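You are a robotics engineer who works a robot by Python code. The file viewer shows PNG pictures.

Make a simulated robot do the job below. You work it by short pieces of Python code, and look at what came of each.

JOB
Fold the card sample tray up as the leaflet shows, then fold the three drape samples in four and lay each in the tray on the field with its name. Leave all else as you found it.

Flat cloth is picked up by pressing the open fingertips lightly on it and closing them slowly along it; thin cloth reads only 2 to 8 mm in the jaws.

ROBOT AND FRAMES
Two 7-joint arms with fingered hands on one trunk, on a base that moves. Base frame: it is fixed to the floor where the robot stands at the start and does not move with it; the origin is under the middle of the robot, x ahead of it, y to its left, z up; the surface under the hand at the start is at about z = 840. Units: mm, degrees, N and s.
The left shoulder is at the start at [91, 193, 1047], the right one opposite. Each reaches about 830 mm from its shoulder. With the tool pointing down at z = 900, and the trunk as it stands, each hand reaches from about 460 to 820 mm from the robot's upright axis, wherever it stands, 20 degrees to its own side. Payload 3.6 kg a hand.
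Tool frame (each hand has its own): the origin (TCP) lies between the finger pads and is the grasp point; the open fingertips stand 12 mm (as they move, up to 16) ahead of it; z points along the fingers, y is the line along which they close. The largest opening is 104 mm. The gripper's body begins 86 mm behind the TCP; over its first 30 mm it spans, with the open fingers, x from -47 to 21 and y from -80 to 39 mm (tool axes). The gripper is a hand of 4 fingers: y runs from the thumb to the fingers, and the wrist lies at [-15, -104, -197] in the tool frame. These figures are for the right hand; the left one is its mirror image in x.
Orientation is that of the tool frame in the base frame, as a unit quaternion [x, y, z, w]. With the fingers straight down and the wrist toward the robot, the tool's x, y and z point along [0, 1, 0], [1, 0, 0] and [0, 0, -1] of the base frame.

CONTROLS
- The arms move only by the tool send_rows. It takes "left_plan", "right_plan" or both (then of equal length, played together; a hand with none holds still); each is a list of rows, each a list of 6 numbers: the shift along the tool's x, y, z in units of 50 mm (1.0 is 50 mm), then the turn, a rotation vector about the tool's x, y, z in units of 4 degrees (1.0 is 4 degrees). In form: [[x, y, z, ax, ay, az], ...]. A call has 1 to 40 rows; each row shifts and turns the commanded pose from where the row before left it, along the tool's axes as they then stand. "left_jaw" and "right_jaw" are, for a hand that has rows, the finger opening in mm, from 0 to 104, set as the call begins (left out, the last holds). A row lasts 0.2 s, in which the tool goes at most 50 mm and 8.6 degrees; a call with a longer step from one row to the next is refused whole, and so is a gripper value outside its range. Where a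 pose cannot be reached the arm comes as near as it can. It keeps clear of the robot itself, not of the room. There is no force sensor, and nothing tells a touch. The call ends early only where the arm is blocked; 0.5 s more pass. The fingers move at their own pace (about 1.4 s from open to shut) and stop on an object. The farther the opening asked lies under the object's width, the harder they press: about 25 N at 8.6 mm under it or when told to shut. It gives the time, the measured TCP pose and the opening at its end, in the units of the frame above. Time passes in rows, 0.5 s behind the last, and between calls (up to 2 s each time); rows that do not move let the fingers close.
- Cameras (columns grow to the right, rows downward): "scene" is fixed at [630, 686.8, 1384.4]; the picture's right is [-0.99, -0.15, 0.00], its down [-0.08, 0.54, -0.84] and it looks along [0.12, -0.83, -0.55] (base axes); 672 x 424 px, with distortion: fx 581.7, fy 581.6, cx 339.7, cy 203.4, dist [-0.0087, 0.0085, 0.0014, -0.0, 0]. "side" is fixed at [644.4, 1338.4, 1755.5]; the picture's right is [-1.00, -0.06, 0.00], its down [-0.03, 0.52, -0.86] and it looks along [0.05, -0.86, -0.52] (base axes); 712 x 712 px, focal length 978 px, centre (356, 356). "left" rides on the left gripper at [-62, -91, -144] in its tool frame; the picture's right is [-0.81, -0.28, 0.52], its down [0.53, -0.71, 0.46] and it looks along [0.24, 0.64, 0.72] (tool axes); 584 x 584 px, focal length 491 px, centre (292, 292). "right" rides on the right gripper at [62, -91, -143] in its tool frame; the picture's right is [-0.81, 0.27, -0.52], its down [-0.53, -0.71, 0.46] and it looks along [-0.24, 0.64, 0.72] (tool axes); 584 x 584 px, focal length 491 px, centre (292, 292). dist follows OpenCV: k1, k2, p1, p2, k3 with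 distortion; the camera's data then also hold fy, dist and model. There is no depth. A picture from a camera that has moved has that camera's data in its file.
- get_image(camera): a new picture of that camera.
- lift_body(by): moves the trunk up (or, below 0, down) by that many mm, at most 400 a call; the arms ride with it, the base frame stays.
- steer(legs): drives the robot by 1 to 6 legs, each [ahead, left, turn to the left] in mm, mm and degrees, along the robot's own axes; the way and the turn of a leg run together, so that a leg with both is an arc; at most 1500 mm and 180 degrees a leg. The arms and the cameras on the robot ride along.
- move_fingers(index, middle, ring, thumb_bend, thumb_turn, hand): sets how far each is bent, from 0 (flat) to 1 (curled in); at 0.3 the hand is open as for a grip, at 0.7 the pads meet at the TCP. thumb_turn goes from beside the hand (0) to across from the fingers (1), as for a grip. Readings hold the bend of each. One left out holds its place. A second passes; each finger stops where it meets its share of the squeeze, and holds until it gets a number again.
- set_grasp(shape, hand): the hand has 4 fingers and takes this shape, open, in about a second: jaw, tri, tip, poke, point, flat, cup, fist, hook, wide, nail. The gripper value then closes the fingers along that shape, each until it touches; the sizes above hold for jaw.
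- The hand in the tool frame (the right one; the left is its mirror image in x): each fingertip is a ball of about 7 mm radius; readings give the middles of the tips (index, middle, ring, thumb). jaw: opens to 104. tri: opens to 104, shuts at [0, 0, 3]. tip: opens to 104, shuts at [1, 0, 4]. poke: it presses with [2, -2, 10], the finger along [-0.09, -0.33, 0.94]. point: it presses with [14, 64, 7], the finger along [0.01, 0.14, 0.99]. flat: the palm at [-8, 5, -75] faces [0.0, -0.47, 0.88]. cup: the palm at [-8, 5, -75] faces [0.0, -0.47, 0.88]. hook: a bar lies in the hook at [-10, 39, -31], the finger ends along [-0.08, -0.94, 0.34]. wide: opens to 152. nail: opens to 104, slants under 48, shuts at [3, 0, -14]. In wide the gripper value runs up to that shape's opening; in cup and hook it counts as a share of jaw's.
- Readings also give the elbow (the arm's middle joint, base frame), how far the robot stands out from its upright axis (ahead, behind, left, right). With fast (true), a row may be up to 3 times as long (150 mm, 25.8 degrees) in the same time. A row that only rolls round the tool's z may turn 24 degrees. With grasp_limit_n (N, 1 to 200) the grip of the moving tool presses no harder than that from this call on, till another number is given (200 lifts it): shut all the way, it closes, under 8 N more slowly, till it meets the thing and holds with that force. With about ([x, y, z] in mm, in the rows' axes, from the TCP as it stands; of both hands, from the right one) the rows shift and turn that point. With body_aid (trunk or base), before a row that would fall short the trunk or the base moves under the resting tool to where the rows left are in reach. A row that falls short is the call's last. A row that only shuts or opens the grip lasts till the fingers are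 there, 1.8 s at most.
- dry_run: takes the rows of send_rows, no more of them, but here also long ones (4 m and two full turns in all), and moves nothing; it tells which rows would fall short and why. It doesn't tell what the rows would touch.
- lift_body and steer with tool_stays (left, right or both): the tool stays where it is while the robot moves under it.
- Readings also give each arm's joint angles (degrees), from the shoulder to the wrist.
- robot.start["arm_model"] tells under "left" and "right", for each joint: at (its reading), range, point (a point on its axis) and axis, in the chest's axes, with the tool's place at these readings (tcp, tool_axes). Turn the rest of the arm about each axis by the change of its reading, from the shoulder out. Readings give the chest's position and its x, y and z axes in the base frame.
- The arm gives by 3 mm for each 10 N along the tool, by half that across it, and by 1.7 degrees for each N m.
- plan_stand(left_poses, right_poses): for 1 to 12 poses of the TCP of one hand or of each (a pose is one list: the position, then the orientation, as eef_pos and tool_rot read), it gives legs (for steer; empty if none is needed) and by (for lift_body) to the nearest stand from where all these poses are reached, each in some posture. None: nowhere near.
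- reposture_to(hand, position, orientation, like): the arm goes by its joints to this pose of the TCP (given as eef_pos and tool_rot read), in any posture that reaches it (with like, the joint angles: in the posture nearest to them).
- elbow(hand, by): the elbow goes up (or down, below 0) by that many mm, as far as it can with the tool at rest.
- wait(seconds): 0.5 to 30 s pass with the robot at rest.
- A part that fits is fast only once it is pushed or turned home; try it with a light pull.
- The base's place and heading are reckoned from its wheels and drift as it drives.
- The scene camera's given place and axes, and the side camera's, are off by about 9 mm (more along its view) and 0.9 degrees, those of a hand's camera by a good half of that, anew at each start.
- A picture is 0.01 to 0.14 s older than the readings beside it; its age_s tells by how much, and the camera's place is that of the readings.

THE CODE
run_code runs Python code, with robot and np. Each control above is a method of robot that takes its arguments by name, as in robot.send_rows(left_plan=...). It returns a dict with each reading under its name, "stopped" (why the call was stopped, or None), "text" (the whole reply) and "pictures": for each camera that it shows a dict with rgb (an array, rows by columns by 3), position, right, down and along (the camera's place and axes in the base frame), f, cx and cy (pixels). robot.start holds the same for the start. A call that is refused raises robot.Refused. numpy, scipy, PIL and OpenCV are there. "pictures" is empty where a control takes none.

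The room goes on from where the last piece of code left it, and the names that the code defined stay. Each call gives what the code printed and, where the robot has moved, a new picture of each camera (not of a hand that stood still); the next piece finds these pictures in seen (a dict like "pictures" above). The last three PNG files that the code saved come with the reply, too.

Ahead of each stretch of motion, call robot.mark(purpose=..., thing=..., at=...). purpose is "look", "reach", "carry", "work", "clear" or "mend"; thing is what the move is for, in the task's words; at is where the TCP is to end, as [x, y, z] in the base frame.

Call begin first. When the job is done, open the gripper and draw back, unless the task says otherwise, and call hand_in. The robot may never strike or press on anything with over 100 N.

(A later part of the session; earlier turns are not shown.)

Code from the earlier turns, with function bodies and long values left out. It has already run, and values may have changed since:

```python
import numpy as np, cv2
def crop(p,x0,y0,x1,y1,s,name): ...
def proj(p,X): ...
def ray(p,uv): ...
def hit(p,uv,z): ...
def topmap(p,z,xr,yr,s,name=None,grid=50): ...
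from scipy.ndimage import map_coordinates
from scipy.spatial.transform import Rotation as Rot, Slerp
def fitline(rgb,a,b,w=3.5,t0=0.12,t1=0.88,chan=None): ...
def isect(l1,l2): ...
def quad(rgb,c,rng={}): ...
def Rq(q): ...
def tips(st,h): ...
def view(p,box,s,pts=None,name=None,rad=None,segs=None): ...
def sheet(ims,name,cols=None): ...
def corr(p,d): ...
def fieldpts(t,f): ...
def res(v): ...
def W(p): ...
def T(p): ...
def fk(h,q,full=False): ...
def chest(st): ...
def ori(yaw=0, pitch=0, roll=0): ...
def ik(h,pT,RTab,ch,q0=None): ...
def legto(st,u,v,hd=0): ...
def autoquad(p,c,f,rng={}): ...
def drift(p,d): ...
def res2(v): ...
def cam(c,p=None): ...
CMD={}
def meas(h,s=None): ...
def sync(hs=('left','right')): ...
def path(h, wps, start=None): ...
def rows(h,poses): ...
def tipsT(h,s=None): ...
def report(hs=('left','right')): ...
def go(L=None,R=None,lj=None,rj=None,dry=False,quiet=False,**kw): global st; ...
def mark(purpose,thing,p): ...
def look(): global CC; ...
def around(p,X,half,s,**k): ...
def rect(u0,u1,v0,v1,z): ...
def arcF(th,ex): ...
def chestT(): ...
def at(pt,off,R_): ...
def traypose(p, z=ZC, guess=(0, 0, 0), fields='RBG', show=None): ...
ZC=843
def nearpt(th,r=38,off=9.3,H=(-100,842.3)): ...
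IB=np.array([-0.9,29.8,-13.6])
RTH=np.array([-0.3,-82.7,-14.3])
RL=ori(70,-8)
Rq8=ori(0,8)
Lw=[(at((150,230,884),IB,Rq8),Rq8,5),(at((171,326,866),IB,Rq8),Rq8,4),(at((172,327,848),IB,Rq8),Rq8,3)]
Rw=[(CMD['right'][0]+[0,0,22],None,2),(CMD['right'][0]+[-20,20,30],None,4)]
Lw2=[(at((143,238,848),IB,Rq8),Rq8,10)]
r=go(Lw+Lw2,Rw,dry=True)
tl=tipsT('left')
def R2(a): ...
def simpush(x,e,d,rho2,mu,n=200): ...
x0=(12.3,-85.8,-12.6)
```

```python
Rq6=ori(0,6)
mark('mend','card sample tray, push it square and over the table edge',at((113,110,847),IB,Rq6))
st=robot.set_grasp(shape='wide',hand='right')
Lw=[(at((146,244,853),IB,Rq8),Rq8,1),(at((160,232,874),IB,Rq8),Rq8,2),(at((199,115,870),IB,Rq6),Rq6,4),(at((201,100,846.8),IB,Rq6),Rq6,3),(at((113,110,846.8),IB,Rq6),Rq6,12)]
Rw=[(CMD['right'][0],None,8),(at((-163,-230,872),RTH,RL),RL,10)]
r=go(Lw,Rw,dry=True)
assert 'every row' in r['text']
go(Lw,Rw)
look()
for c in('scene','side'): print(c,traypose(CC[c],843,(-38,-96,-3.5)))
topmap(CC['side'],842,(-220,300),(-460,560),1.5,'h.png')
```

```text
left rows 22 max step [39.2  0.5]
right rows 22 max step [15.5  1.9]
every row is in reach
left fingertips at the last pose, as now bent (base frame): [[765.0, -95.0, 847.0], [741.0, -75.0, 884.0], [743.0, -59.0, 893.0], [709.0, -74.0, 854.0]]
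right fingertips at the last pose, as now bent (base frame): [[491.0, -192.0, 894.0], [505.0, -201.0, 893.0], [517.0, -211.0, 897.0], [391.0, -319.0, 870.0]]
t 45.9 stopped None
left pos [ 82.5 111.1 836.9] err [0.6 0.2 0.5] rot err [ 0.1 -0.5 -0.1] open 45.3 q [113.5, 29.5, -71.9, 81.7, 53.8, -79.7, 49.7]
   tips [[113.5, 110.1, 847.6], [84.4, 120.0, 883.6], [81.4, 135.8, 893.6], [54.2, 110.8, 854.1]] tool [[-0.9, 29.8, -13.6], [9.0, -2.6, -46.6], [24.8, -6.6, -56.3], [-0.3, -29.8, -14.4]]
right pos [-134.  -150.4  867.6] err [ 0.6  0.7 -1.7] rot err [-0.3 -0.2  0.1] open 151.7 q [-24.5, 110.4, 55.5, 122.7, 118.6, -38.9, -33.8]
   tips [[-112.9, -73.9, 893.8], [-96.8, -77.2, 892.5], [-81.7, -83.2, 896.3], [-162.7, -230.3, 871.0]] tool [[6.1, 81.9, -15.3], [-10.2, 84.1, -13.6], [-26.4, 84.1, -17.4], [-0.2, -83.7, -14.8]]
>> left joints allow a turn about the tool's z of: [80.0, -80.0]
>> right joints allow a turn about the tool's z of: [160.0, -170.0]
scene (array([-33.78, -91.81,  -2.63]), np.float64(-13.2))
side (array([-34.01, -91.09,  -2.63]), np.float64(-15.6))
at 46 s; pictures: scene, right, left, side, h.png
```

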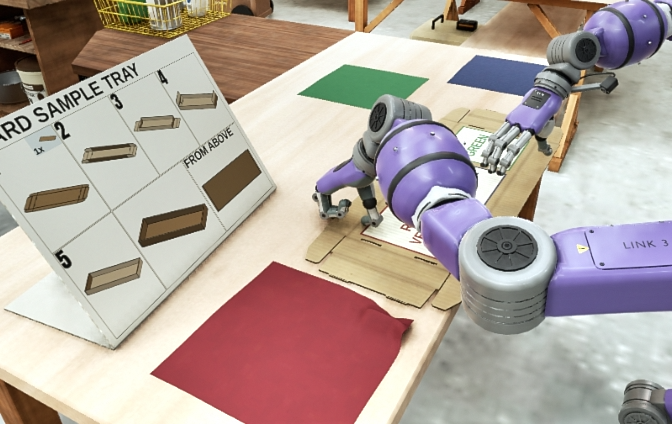

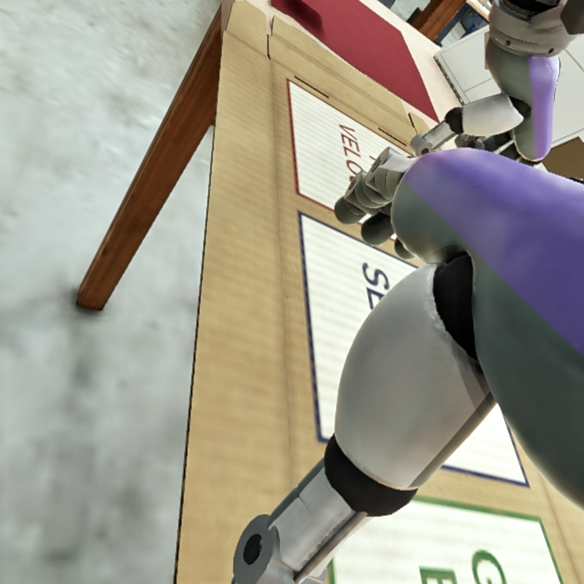

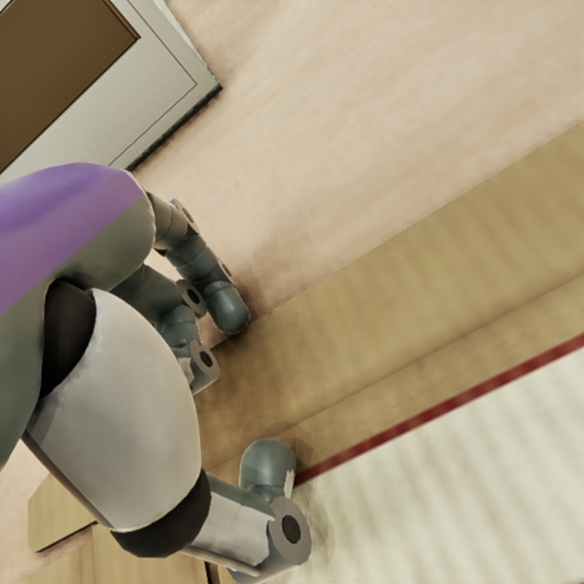

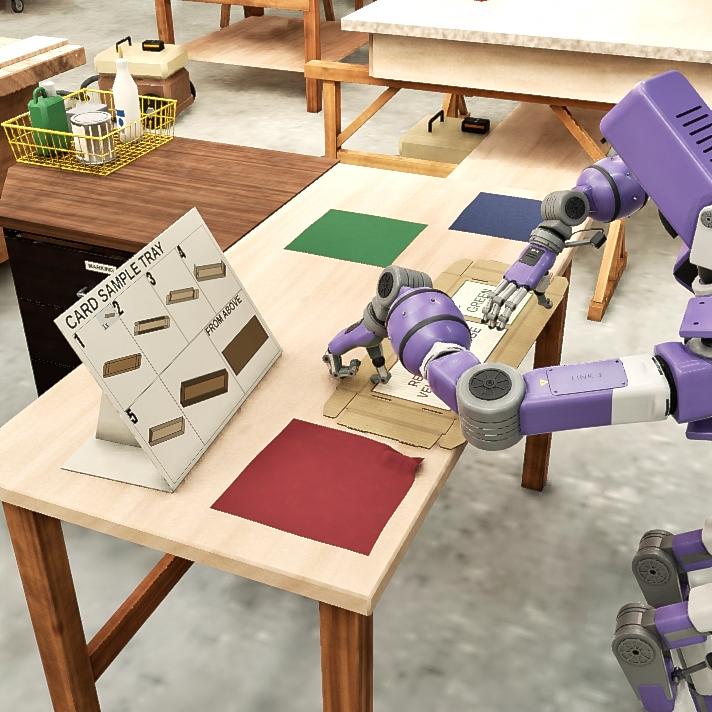

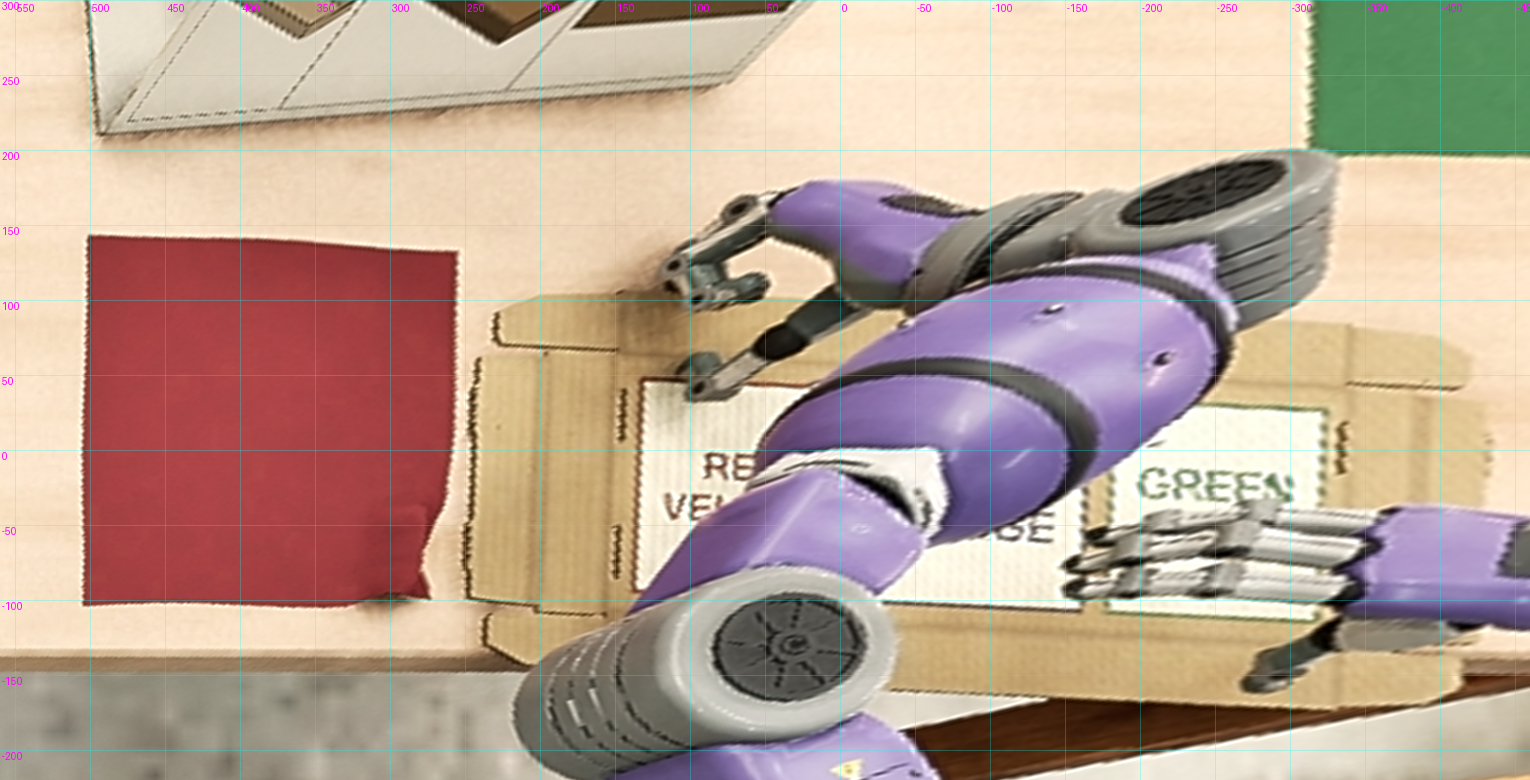

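```python
R20=ori(0,20)
Lw=[(at((119,108,850),IB,Rq6),Rq6,1),(at((119,70,853),IB,ori(0,14)),ori(0,14),2),(at((116,30,848.7),IB,R20),R20,3)]
Rw=[(at((-163.5,-230,856),RTH,RL),RL,5),(at((-163.5,-230,850),RTH,RL),RL,2),(at((-163.5,-230,844.5),RTH,RL),RL,4)]
r=go(Lw,Rw,dry=True)
assert 'every row' in r['text']
mark('work','card sample tray, tip its far edge up',Rw[-1][0])
go(Lw,Rw)
look(); tl=tipsT('left')
sheet([around(CC['scene'],tl[0],63,6,pts=tl[[0,3]],rad=7),around(CC['left'],tl[0],126,3,pts=tl[[0,3]],rad=7)],'e.png',2)
```

```text
left rows 11 max step [22.3  4. ]
right rows 11 max step [3.3 0. ]
every row is in reach
left fingertips at the last pose, as now bent (base frame): [[741.0, -171.0, 849.0], [725.0, -155.0, 891.0], [730.0, -140.0, 901.0], [688.0, -151.0, 870.0]]
right fingertips at the last pose, as now bent (base frame): [[490.0, -192.0, 867.0], [505.0, -201.0, 866.0], [517.0, -211.0, 870.0], [390.0, -322.0, 844.0]]
t 48.5 stopped None
left pos [ 82.9  29.1 846.3] err [-0.5 -1.8  0.2] rot err [-0.1 -0.1 -0.1] open 45.2 q [119.6, 9.0, -71.9, 53.0, 63.5, -87.2, 41.3]
   tips [[115.5, 28.1, 848.9], [96.3, 38.1, 891.0], [95.9, 53.9, 901.5], [59.8, 28.8, 870.0]] tool [[-0.9, 29.8, -13.6], [9.0, -2.6, -46.6], [24.8, -6.6, -56.3], [-0.3, -29.8, -14.4]]
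right pos [-134.4 -152.   842.3] err [ 0.7 -1.   0.5] rot err [-0.6 -0.3  0.1] open 151.7 q [-27.3, 111.0, 53.5, 122.7, 116.3, -35.5, -34.9]
   tips [[-113.3, -75.4, 868.1], [-97.2, -78.7, 866.8], [-82.1, -84.7, 870.7], [-162.4, -232.6, 846.9]] tool [[6.1, 81.9, -15.3], [-10.2, 84.1, -13.6], [-26.4, 84.1, -17.4], [-1.1, -84.0, -15.7]]
>> left joints allow a turn about the tool's z of: [50.0, -40.0]
>> right joints allow a turn about the tool's z of: [10.0, -170.0]
at 49 s; pictures: scene, right, left, side, e.png
```

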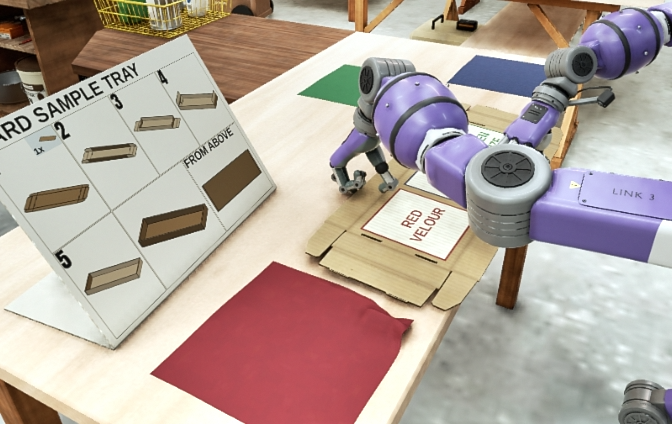

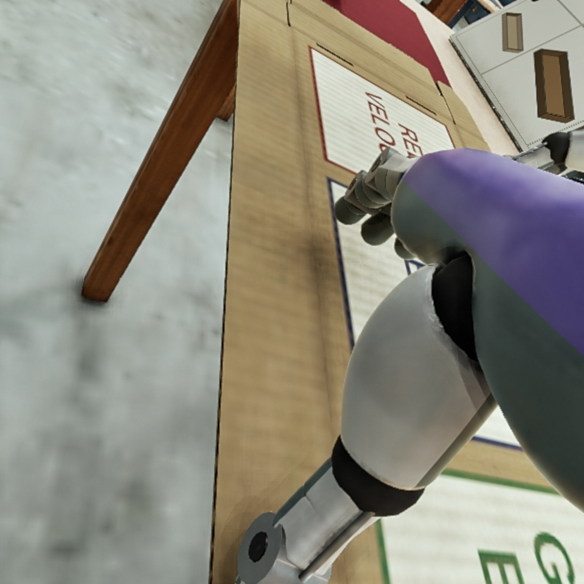

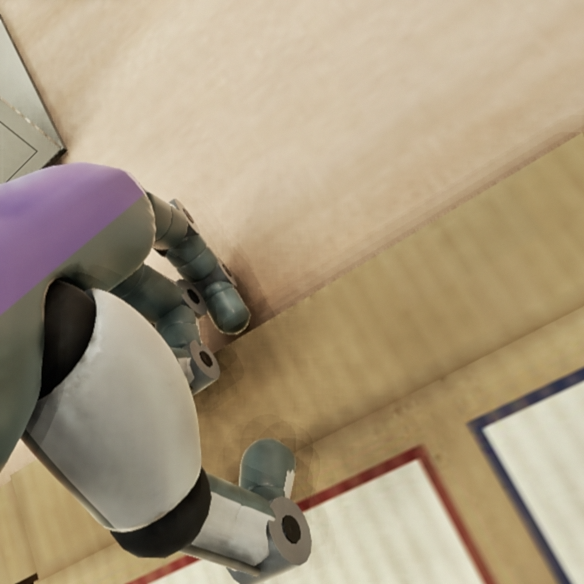

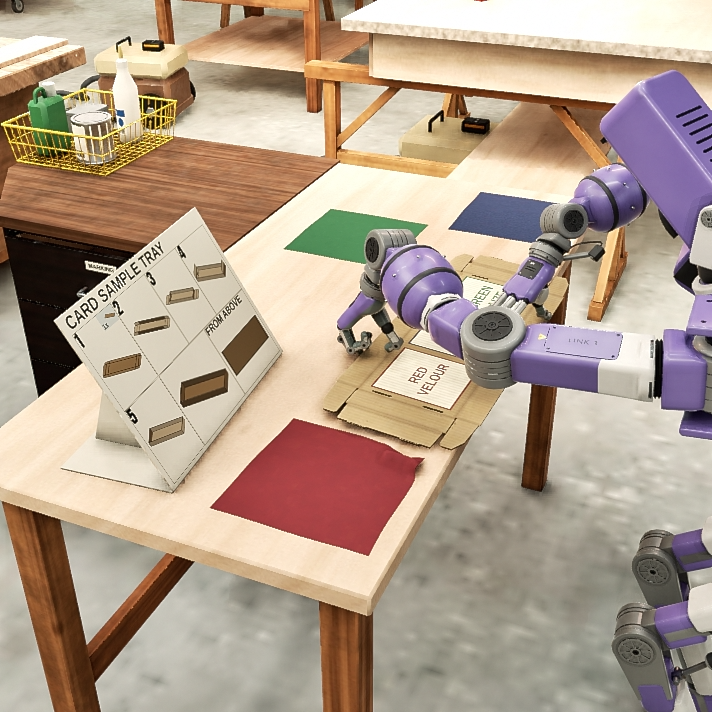

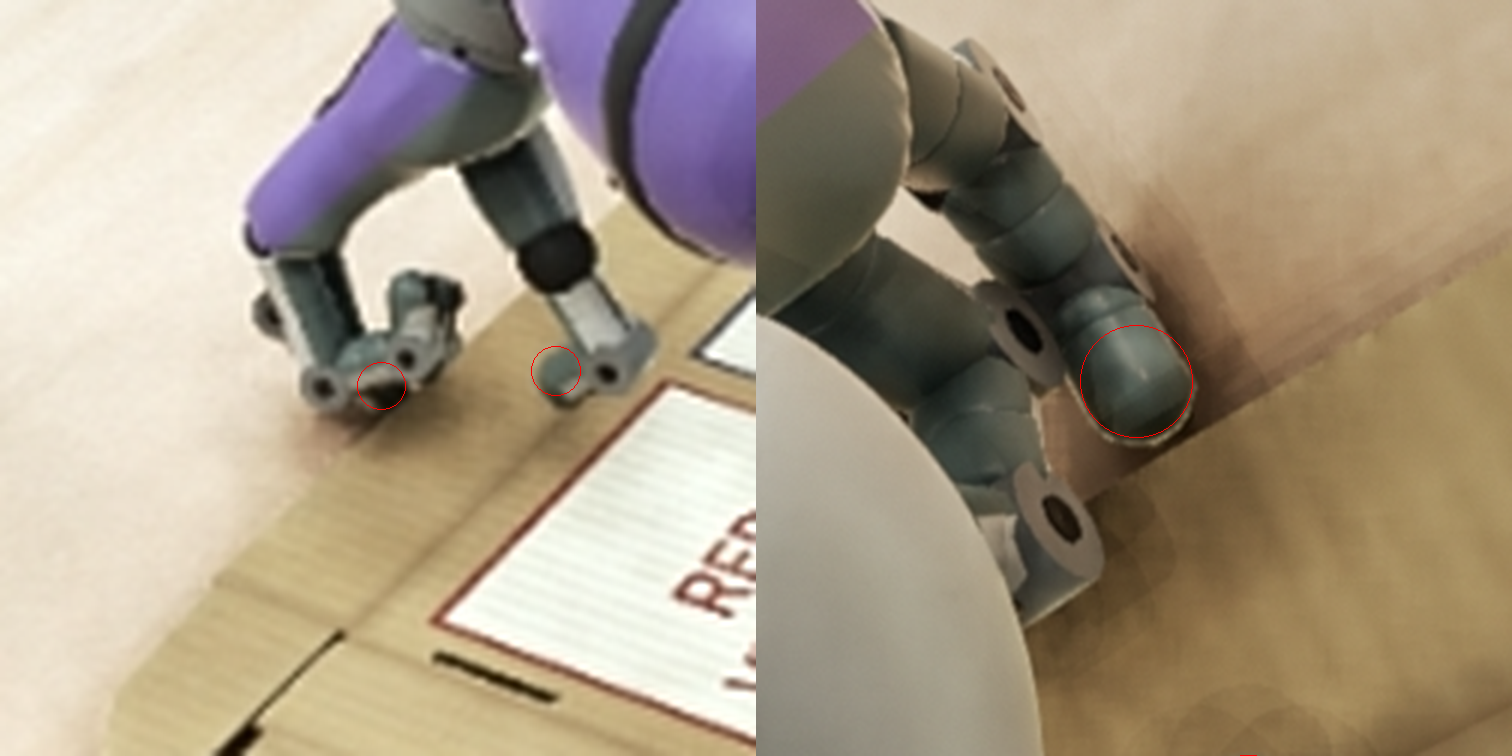

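```python
def Tm(R=np.eye(3),t=(0,0,0)):
    M=np.eye(4); M[:3,:3]=R; M[:3,3]=t; return M
def rot_about(axis,pt,deg):
    R=Rot.from_rotvec(np.array(axis,float)*np.radians(deg)).as_matrix(); return Tm(R,np.array(pt)-R@np.array(pt,float))
def traymodel(pose,tilt=0,far=0,near=0,ears=(0,0,0,0),Lend=(0,0,0),Rend=(0,0,0),M0=None,hz=-1.5):
    # ears: far-left, near-left, far-right, near-right ; top face z=0
    B=Tm(Rot.from_euler('z',pose[2],degrees=True).as_matrix(),(pose[0],pose[1],ZC))
    B=rot_about((0,-1,0),(-136,0,840),tilt)@B
    if M0 is not None: B=M0@B
    out={}
    def add(n,M,pts): 
        P=np.array([(a,b,0,1) for a,b in pts+[pts[0]]],float); out[n]=(P@M.T)[:,:3]
    add('floor',B,[(87,247),(87,-247),(-87,-247),(-87,247)])
    for f,c in zip('RBG',(157.8,0,-157.8)): add(f,B,[(70.9,c+70.9),(70.9,c-70.9),(-70.9,c-70.9),(-70.9,c+70.9)])
    for s,a,n,es in((1,far,'far',ears[0::2]),(-1,near,'near',ears[1::2])):
        M=B@rot_about((0,-s,0),(87*s,0,hz),a); add(n,M,[(87*s,244.5),(130*s,244.5),(130*s,-244.5),(87*s,-244.5)])
        for t,e in zip((1,-1),es):
            E=M@rot_about((t,0,0),(0,244.5*t,hz),e); add(n+'ear%d'%t,E,[(90*s,244.5*t),(127*s,244.5*t),(124*s,301*t),(112*s,327*t),(94*s,327*t),(90*s,322*t)])
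    for t,A,n in((1,Lend,'L'),(-1,Rend,'R_')):
        M=B@rot_about((t,0,0),(0,247*t,hz),A[0]); add(n+'out',M,[(87,247*t),(87,291*t),(-87,291*t),(-87,247*t)])
        M=M@rot_about((t,0,0),(0,291*t,hz),A[1]); add(n+'top',M,[(84,291*t),(84,298*t),(-84,298*t),(-84,291*t)])
        M=M@rot_about((t,0,0),(0,298*t,hz),A[2]); add(n+'in',M,[(84,298*t),(81,338*t),(-81,338*t),(-84,298*t)])
    return out
pose=(-34,-91.5,-2.6)
ims=[]
for tl_ in(1,2,3):
    m=traymodel(pose,tl_); ims.append(view(CC['scene'],(295,160,475,320),4,segs=[m[k] for k in('R','far','farear1','Lin')]))
sheet(ims+[view(CC['scene'],(295,160,475,320),4)],'g.png',2)
```

```text
at 49 s; pictures: g.png
```

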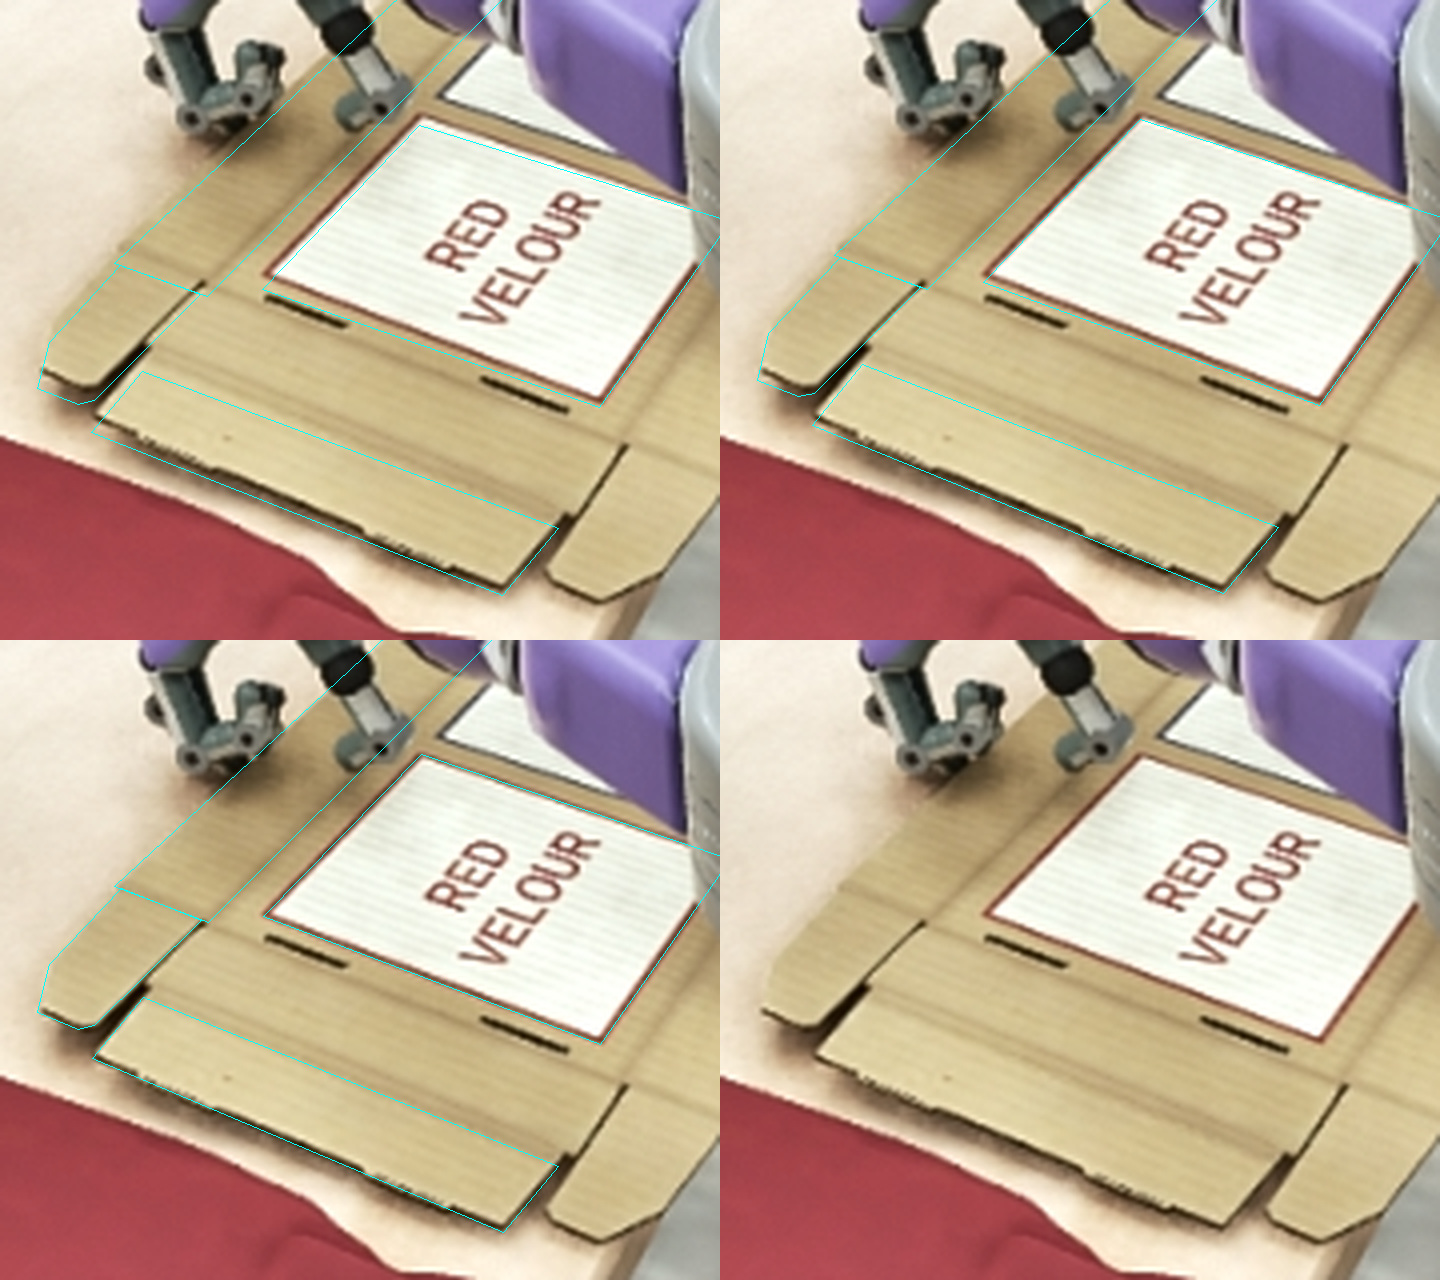

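```python
Lw=[(None,None,3),(at((95,30,848.5),IB,R20),R20,4)]
Rw=[(at((-163.5,-230,842.9),RTH,RL),RL,1)]
mark('reach','card sample tray, under the far long wall',Lw[-1][0])
go(Lw,Rw)
look(); tl=tipsT('left')
m=traymodel(pose,5)
sheet([around(CC['scene'],tl[0]+[-20,40,0],63,6,pts=tl[[0,3]],rad=7,segs=[m['R'],m['far']]),around(CC['left'],tl[0],126,3,pts=tl[[0,3]],rad=7)],'e.png',2)
```

```text
t 50.3 stopped None
left pos [ 61.9  30.2 845.7] err [-0.5 -0.7 -0.2] rot err [ 0.  -0.3 -0.1] open 46.7 q [118.0, 12.8, -71.6, 62.7, 63.0, -89.6, 46.4]
   tips [[94.7, 28.8, 848.4], [75.1, 39.1, 890.5], [74.7, 54.9, 901.0], [38.7, 29.9, 869.3]] tool [[-1.3, 30.0, -13.6], [9.0, -2.6, -46.6], [24.8, -6.6, -56.3], [-0.3, -29.8, -14.4]]
right pos [-135.3 -151.6  841.5] err [-0.2 -0.5  1.3] rot err [-0.9 -0.   0.1] open 151.7 q [-27.3, 111.3, 53.4, 122.5, 116.2, -35.6, -34.7]
   tips [[-114.1, -74.9, 866.9], [-98.0, -78.2, 865.6], [-82.9, -84.1, 869.4], [-165.4, -231.3, 846.5]] tool [[6.1, 81.9, -15.3], [-10.2, 84.1, -13.6], [-26.4, 84.1, -17.4], [1.2, -83.9, -15.6]]
>> left joints allow a turn about the tool's z of: [70.0, -50.0]
>> right joints allow a turn about the tool's z of: [10.0, -170.0]
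at 50 s; pictures: scene, left, side, e.png
```

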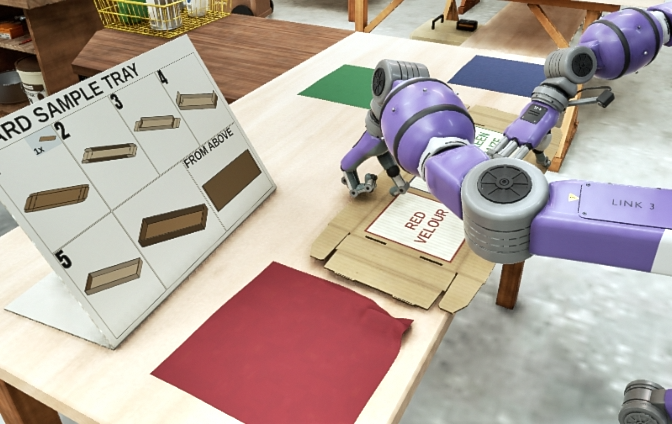

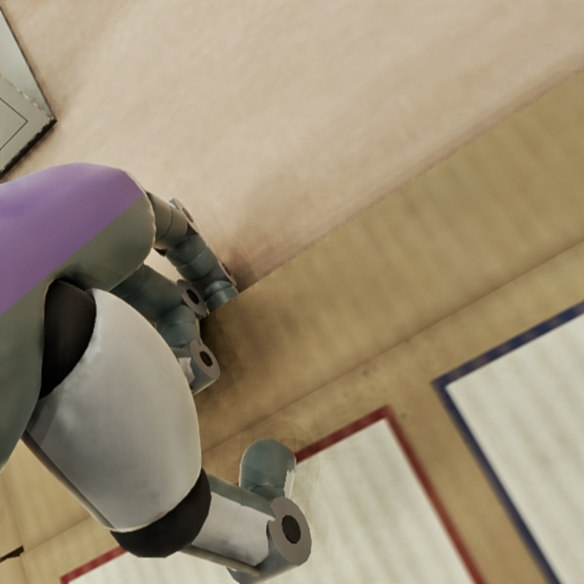

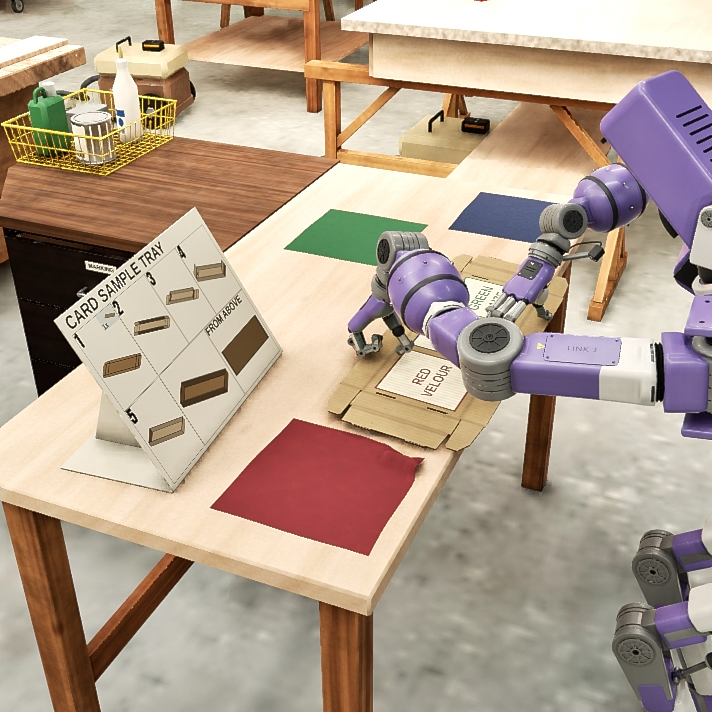

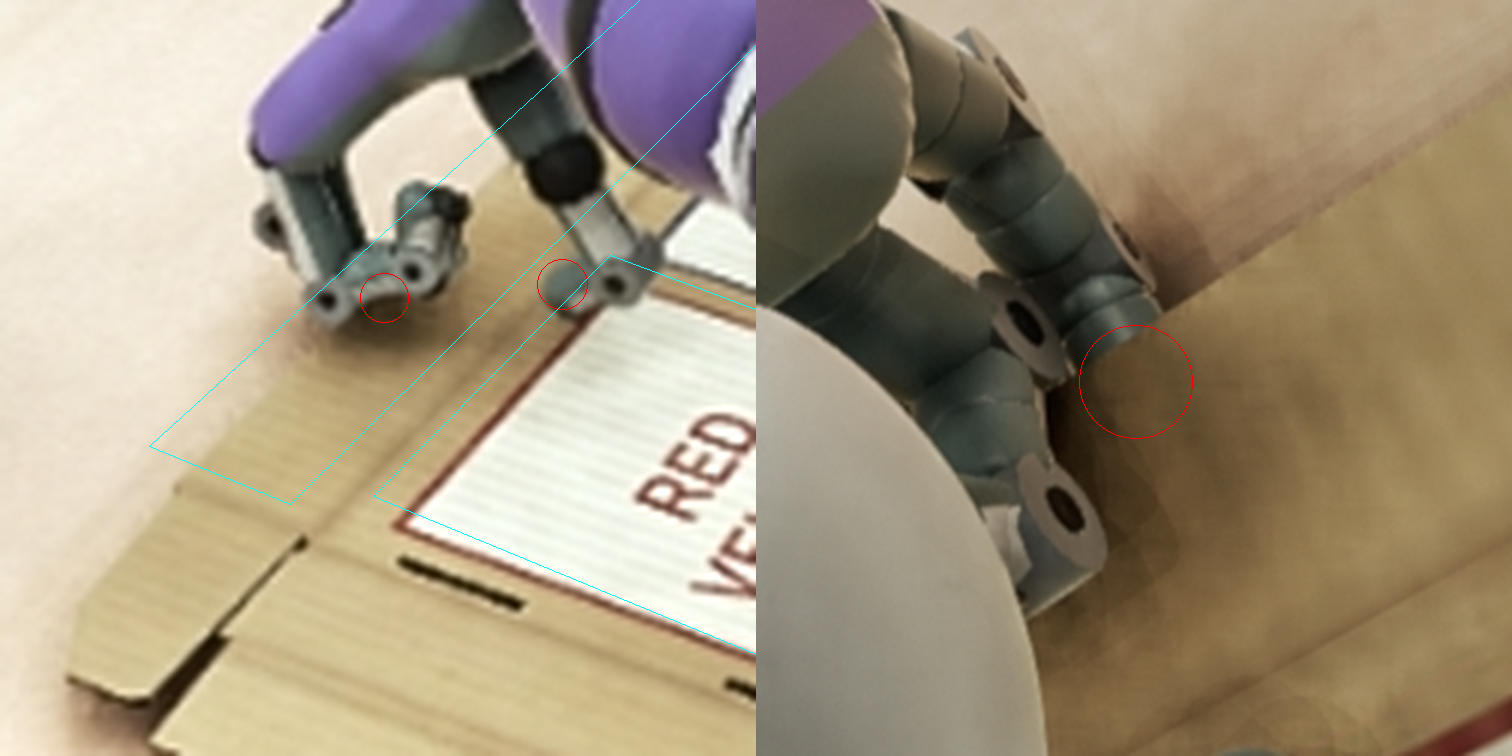

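```python
from scipy.ndimage import gaussian_filter
from scipy.optimize import minimize
def fittray(guess,cs=('scene','side'),tilt=True,span=6):
    HP={}
    for c in cs:
        g=CC[c]['rgb'].astype(float).mean(2); HP[c]=gaussian_filter(g,0.7)-gaussian_filter(g,3.0)
    base=np.vstack([np.linspace(r[i],r[i+1],30) for r in [np.array(rect(-70.9,70.9,c-70.9,c+70.9,0)) for c in(157.8,0,-157.8)] for i in range(4)])
    def cost(x):
        B=Tm(Rot.from_euler('z',x[2],degrees=True).as_matrix(),(x[0],x[1],ZC))
        if tilt: B=rot_about((0,-1,0),(-136,0,840),x[3])@B
        X=base@B[:3,:3].T+B[:3,3]; s=0
        for c in cs:
            uv=proj(CC[c],X); s+=np.clip(map_coordinates(HP[c],[uv[:,1],uv[:,0]],order=1,cval=0),-60,25).mean()
        return s/len(cs)
    g=np.array(guess,float); n=len(g)
    cand=[g+np.r_[a,b,c,d][:n] for a in np.arange(-span,span+.1,2) for b in np.arange(-span,span+.1,2) for c in np.arange(-1.5,1.6,0.75) for d in((-1,0,1) if tilt else (0,))]
    cand.sort(key=cost)
    s=min((minimize(cost,b,method='Nelder-Mead',options=dict(initial_simplex=b+np.vstack([np.zeros(n),np.diag([1,1,0.3,0.4][:n])]))) for b in cand[:4]),key=lambda s:s.fun)
    return s.x.round(2),round(s.fun,1)
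x,f=fittray((-38,-91,-2,3.5)); print(x,f)
m=traymodel(x[:3],x[3])
sheet([view(CC['scene'],(295,160,505,320),3.5,segs=[m[k] for k in('R','far','farear1','Lin','near')]),view(CC['left'],(100,100,584,584),1.4,segs=[m['R'],m['B'],m['far'][:2]*0+np.linspace(m['far'][1],m['far'][2],6)[[0,3]]])],'g.png',2)
```

```text
[-38.23 -90.95  -1.8    3.02] -15.7
at 50 s; pictures: g.png
```

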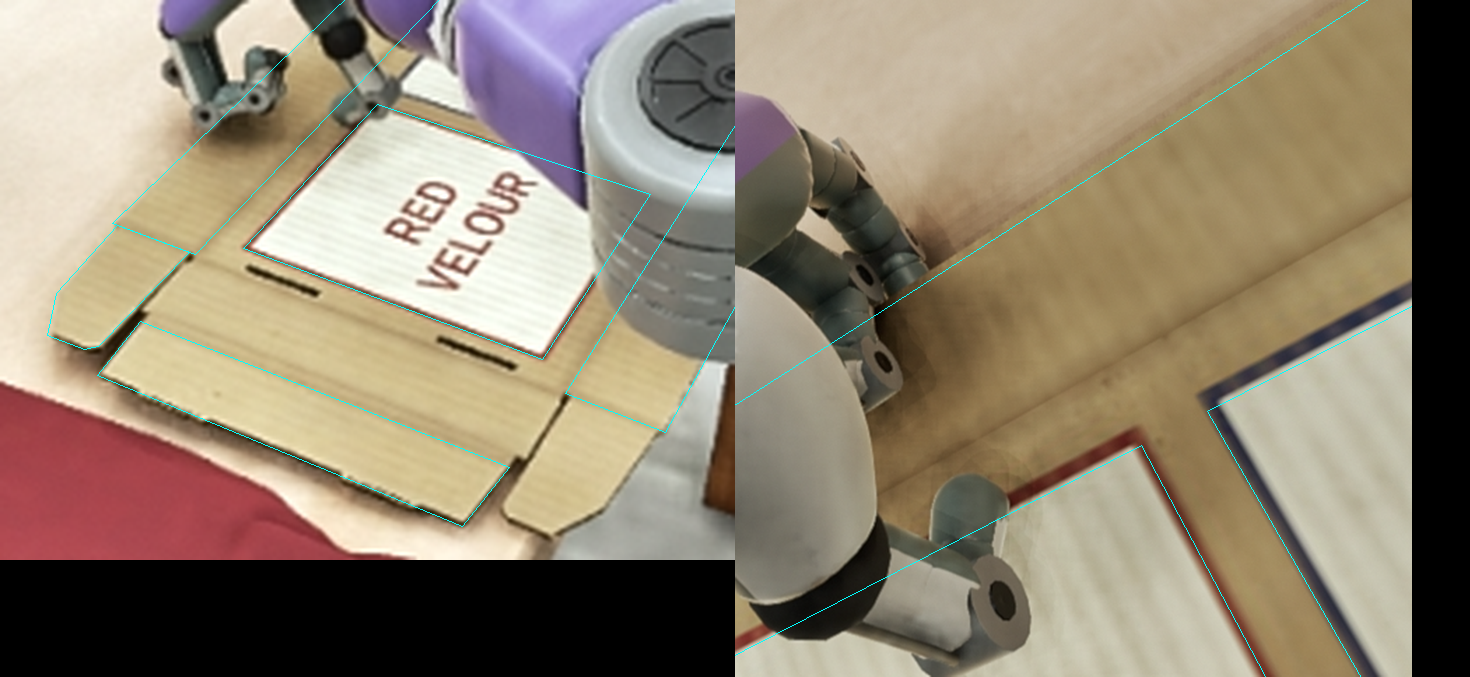

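```python
RH=ori(87,0)
Rw=[(CMD['right'][0]+[0,0,16],None,2),((-60,-144,858),ori(80,-2),4),((-14,-140,850),RH,3),((-14,-140,828),RH,5)]
r=go(None,Rw,dry=True)
assert 'every row' in r['text']
mark('work','card sample tray, hold the floor down',Rw[-1][0])
go(None,Rw); report(['left'])
look(); x,f=fittray((-38,-91,-1.8,0.5)); print(x,f)
m=traymodel(x[:3],x[3],far=17)
sheet([view(CC['scene'],(295,160,505,320),3.5,segs=[m[k] for k in('R','far','farear1','Lin','near')]),view(CC['left'],(100,100,584,584),1.4)],'g.png',2)
```

```text
right rows 14 max step [24.9  2.9]
every row is in reach
right fingertips at the last pose, as now bent (base frame): [[588.0, -208.0, 843.0], [605.0, -213.0, 841.0], [620.0, -219.0, 845.0], [529.0, -364.0, 844.0]]
t 53.6 stopped None
right pos [ -12.9 -138.6  837.3] err [1.1 1.4 9.3] rot err [ 0.7 -0.8 -0.1] open 152.0 q [-41.4, 136.8, 66.0, 82.1, 136.8, -56.3, -66.7]
   tips [[-14.6, -55.5, 853.8], [2.5, -55.2, 853.3], [17.8, -56.3, 856.1], [-17.8, -223.1, 852.1]] tool [[6.0, 83.1, -15.5], [-11.1, 84.3, -14.8], [-26.4, 84.1, -17.4], [0.1, -84.4, -15.9]]
>> right joints allow a turn about the tool's z of: [40.0, -30.0]
t 53.6 stopped None
left pos [ 60.9  29.2 845.4] err [-1.4 -1.7 -0.5] rot err [ 0.1 -0.1 -0.2] open 47.3 q [118.0, 12.7, -71.5, 62.5, 63.1, -89.6, 46.2]
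   tips [[94.7, 27.8, 847.5], [72.9, 37.7, 891.4], [74.0, 53.9, 900.6], [37.8, 29.0, 869.1]] tool [[-1.3, 31.0, -13.5], [8.6, -4.5, -47.3], [24.8, -6.6, -56.3], [-0.3, -29.8, -14.4]]
>> right joints allow a turn about the tool's z of: [40.0, -30.0]
[-39.04 -90.1   -1.53   1.31] -18.2
at 54 s; pictures: scene, right, side, g.png
```

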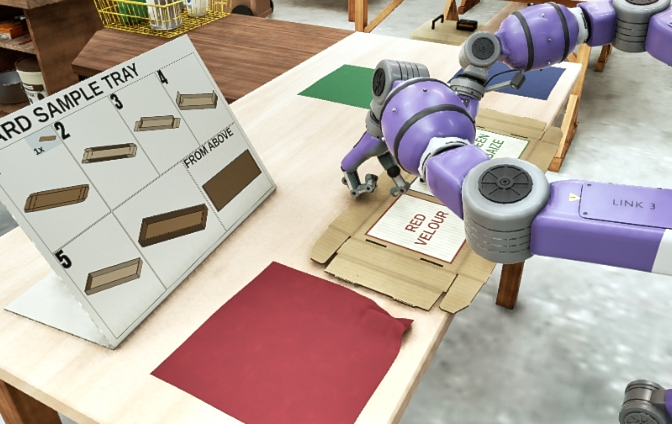

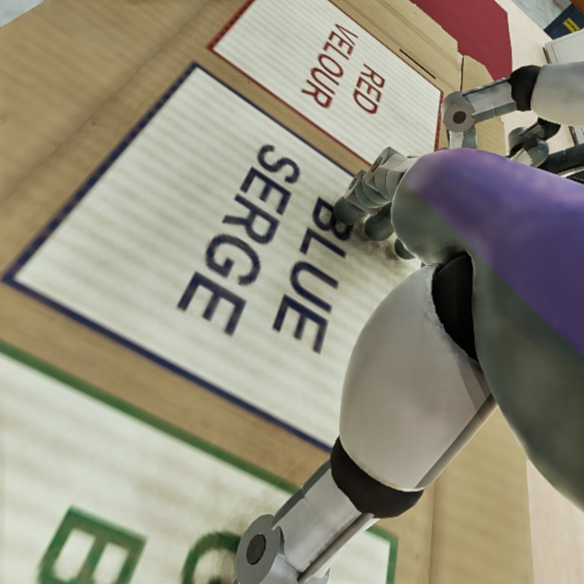

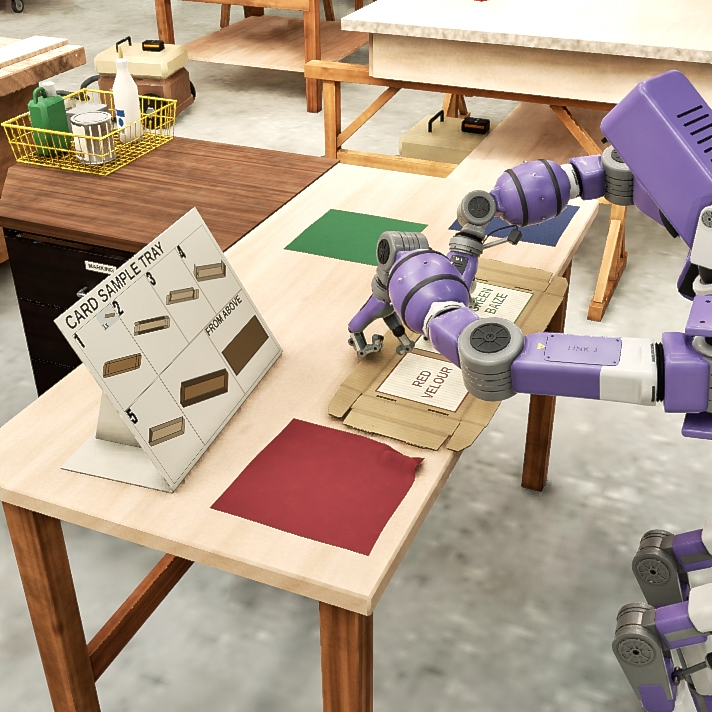

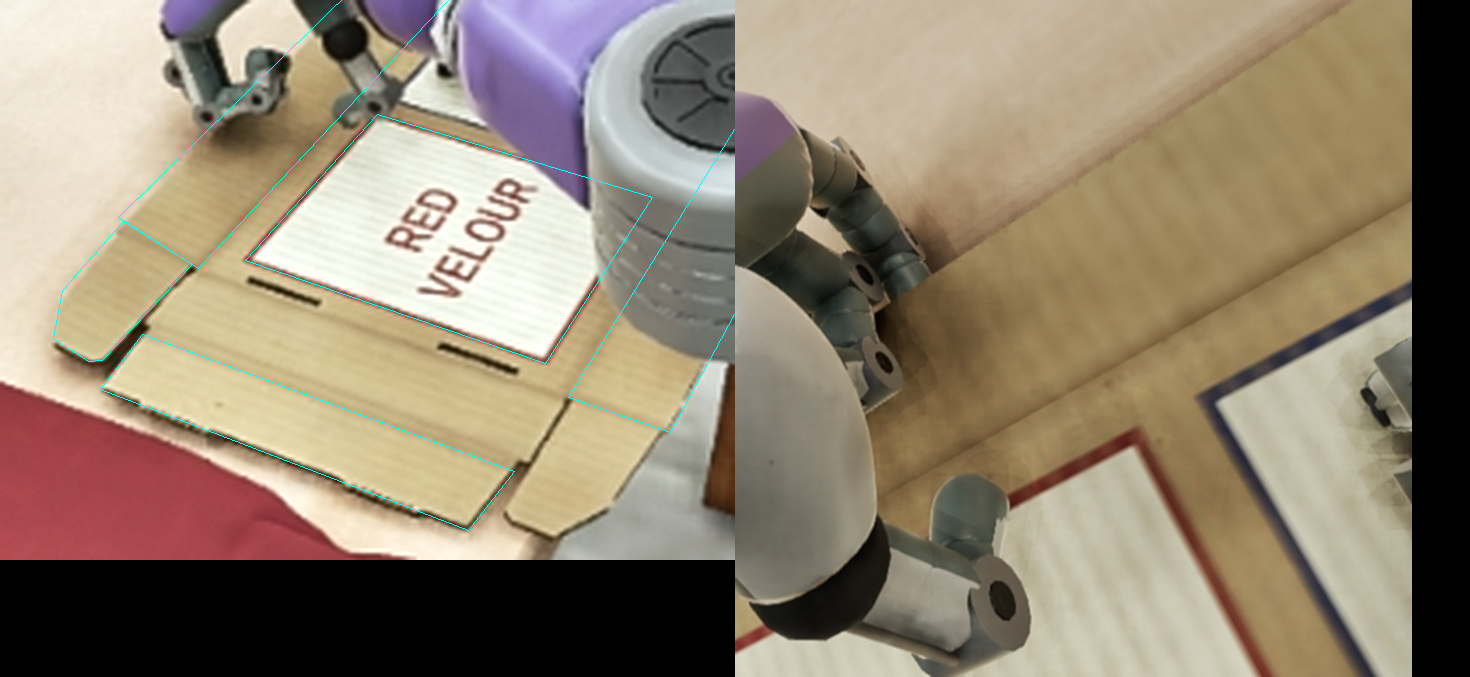

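```python
go(None,[((-14,-140,823),RH,3)]); report(['left'])
look(); x,f=fittray((-38,-91,-1.6,0.5)); print(x,f)
m=traymodel(x[:3],x[3],far=15)
sheet([view(CC['scene'],(295,160,505,320),3.5,segs=[m[k] for k in('R','far','farear1','Lin','near')]),view(CC['left'],(100,100,584,584),1.4)],'g.png',2)
```

```text
t 54.7 stopped None
right pos [ -13.1 -139.7  834.8] err [ 0.9  0.3 11.8] rot err [ 1.  -1.   0.2] open 152.0 q [-41.7, 136.7, 66.2, 82.0, 136.9, -56.1, -67.3]
   tips [[-15.2, -57.8, 850.6], [1.7, -56.6, 850.9], [17.0, -57.3, 854.1], [-17.5, -224.3, 849.2]] tool [[5.8, 82.0, -14.5], [-11.0, 84.0, -14.4], [-26.4, 84.1, -17.4], [0.1, -84.4, -15.9]]
>> right joints allow a turn about the tool's z of: [40.0, -30.0]
t 54.7 stopped None
left pos [ 60.7  29.2 845.1] err [-1.6 -1.7 -0.8] rot err [ 0.1 -0.1 -0.2] open 46.4 q [117.9, 12.6, -71.6, 62.4, 63.2, -89.6, 46.2]
   tips [[95.4, 28.0, 848.0], [72.7, 37.7, 891.1], [73.8, 53.9, 900.3], [37.6, 29.0, 868.8]] tool [[-1.1, 31.6, -14.6], [8.6, -4.5, -47.3], [24.8, -6.6, -56.3], [-0.3, -29.8, -14.4]]
>> right joints allow a turn about the tool's z of: [40.0, -30.0]
[-38.82 -90.44  -1.6    0.55] -18.0
at 55 s; pictures: scene, side, g.png
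```

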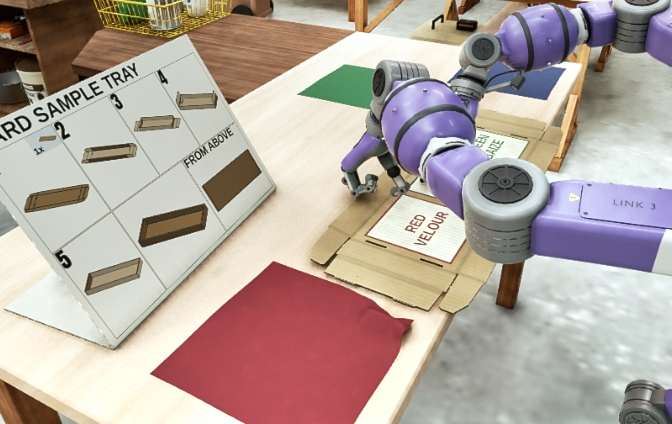

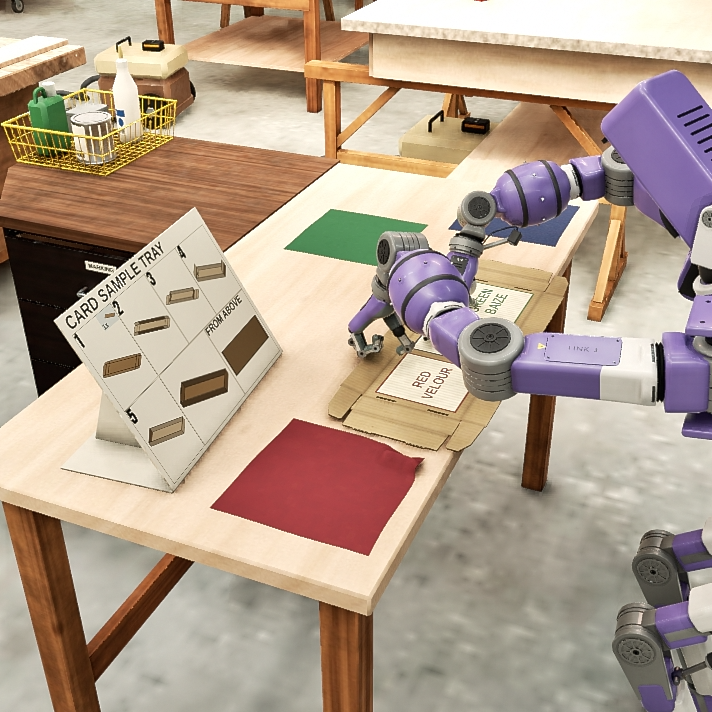

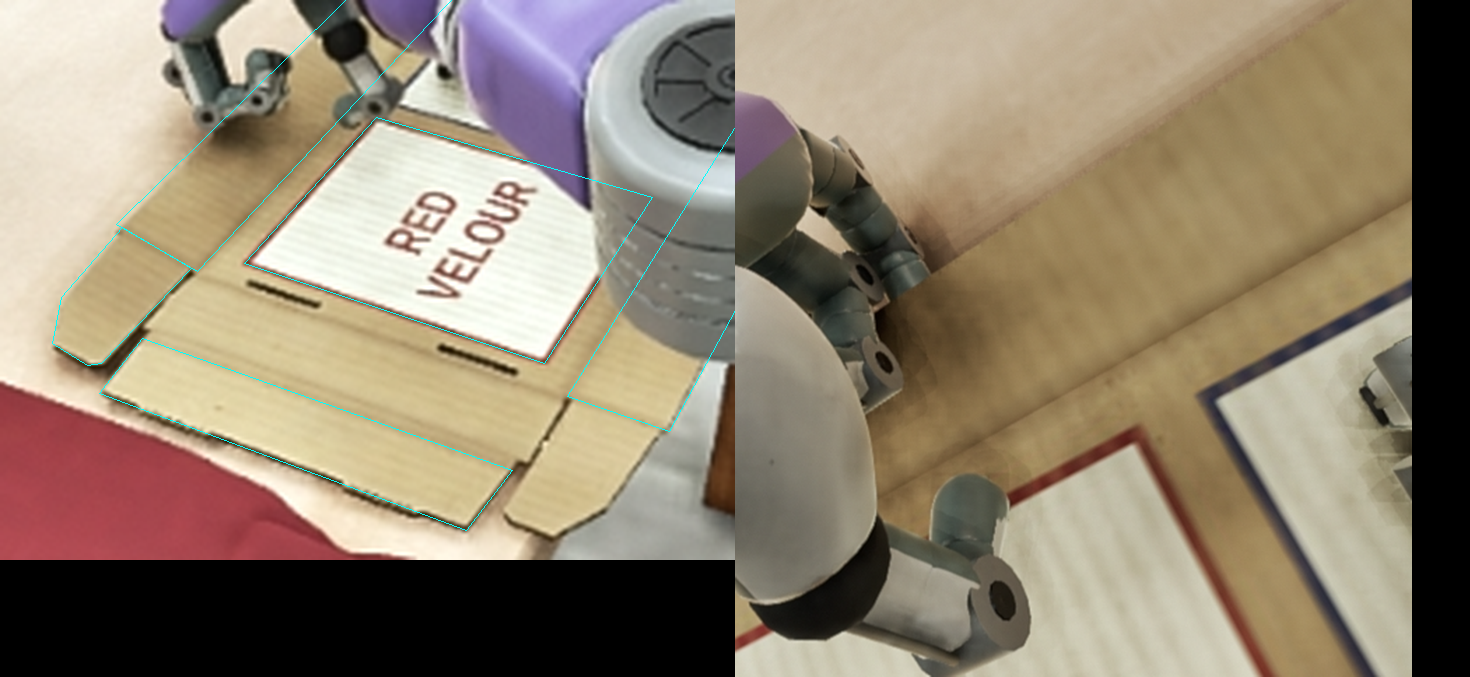

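```python
def farpt(th,r=37,off=8,H=(53.5,842.5),v=30):
    t=np.radians(th); return np.array([H[0]+r*np.cos(t)+off*np.sin(t),v,H[1]+r*np.sin(t)-off*np.cos(t)])
print([farpt(t,r).round(1).tolist() for t,r in[(18,41),(24,38.5),(32,36.5),(42,35)]])
Lw=[(at(farpt(t,r),IB,R20),R20,2) for t,r in[(24,38),(33,36),(44,35)]]
mark('work','card sample tray, far long wall',Lw[-1][0])
go(Lw); report(['right'])
look(); x,f=fittray((-38,-91,-1.6,0.5)); print(x,f)
m=traymodel(x[:3],x[3],far=35)
sheet([view(CC['scene'],(295,160,505,320),3.5,segs=[m[k] for k in('R','far','farear1','Lin','near')]),view(CC['left'],(100,100,584,584),1.4)],'g.png',2)
```

```text
[[95.0, 30.0, 847.6], [91.9, 30.0, 850.9], [88.7, 30.0, 855.1], [84.9, 30.0, 860.0]]
t 56.4 stopped None
left pos [ 50.9  31.7 851.4] err [-0.7  0.8 -7.1] rot err [0.5 0.8 0.3] open 47.5 q [118.1, 13.8, -71.2, 65.5, 63.6, -92.1, 48.1]
   tips [[87.2, 31.8, 851.2], [63.5, 40.0, 897.3], [64.6, 56.1, 906.6], [28.2, 31.1, 875.4]] tool [[-0.1, 34.0, -12.7], [8.6, -4.5, -47.3], [24.8, -6.6, -56.3], [-0.3, -29.8, -14.4]]
>> left joints allow a turn about the tool's z of: [70.0, -60.0]
t 56.4 stopped None
right pos [ -13.6 -136.3  836.6] err [ 0.4  3.7 13.6] rot err [ 1.3 -0.9  0.7] open 152.0 q [-41.7, 136.7, 66.4, 82.3, 137.0, -56.3, -67.5]
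   tips [[-16.4, -54.5, 852.9], [-1.8, -52.7, 852.9], [15.8, -53.7, 856.3], [-17.8, -220.9, 850.2]] tool [[5.8, 82.0, -14.5], [-8.7, 84.4, -14.2], [-26.4, 84.1, -17.4], [0.6, -84.4, -15.6]]
>> left joints allow a turn about the tool's z of: [70.0, -60.0]
[-43.21 -88.54  -0.52   1.07] -17.5
at 56 s; pictures: scene, left, side, g.png
```

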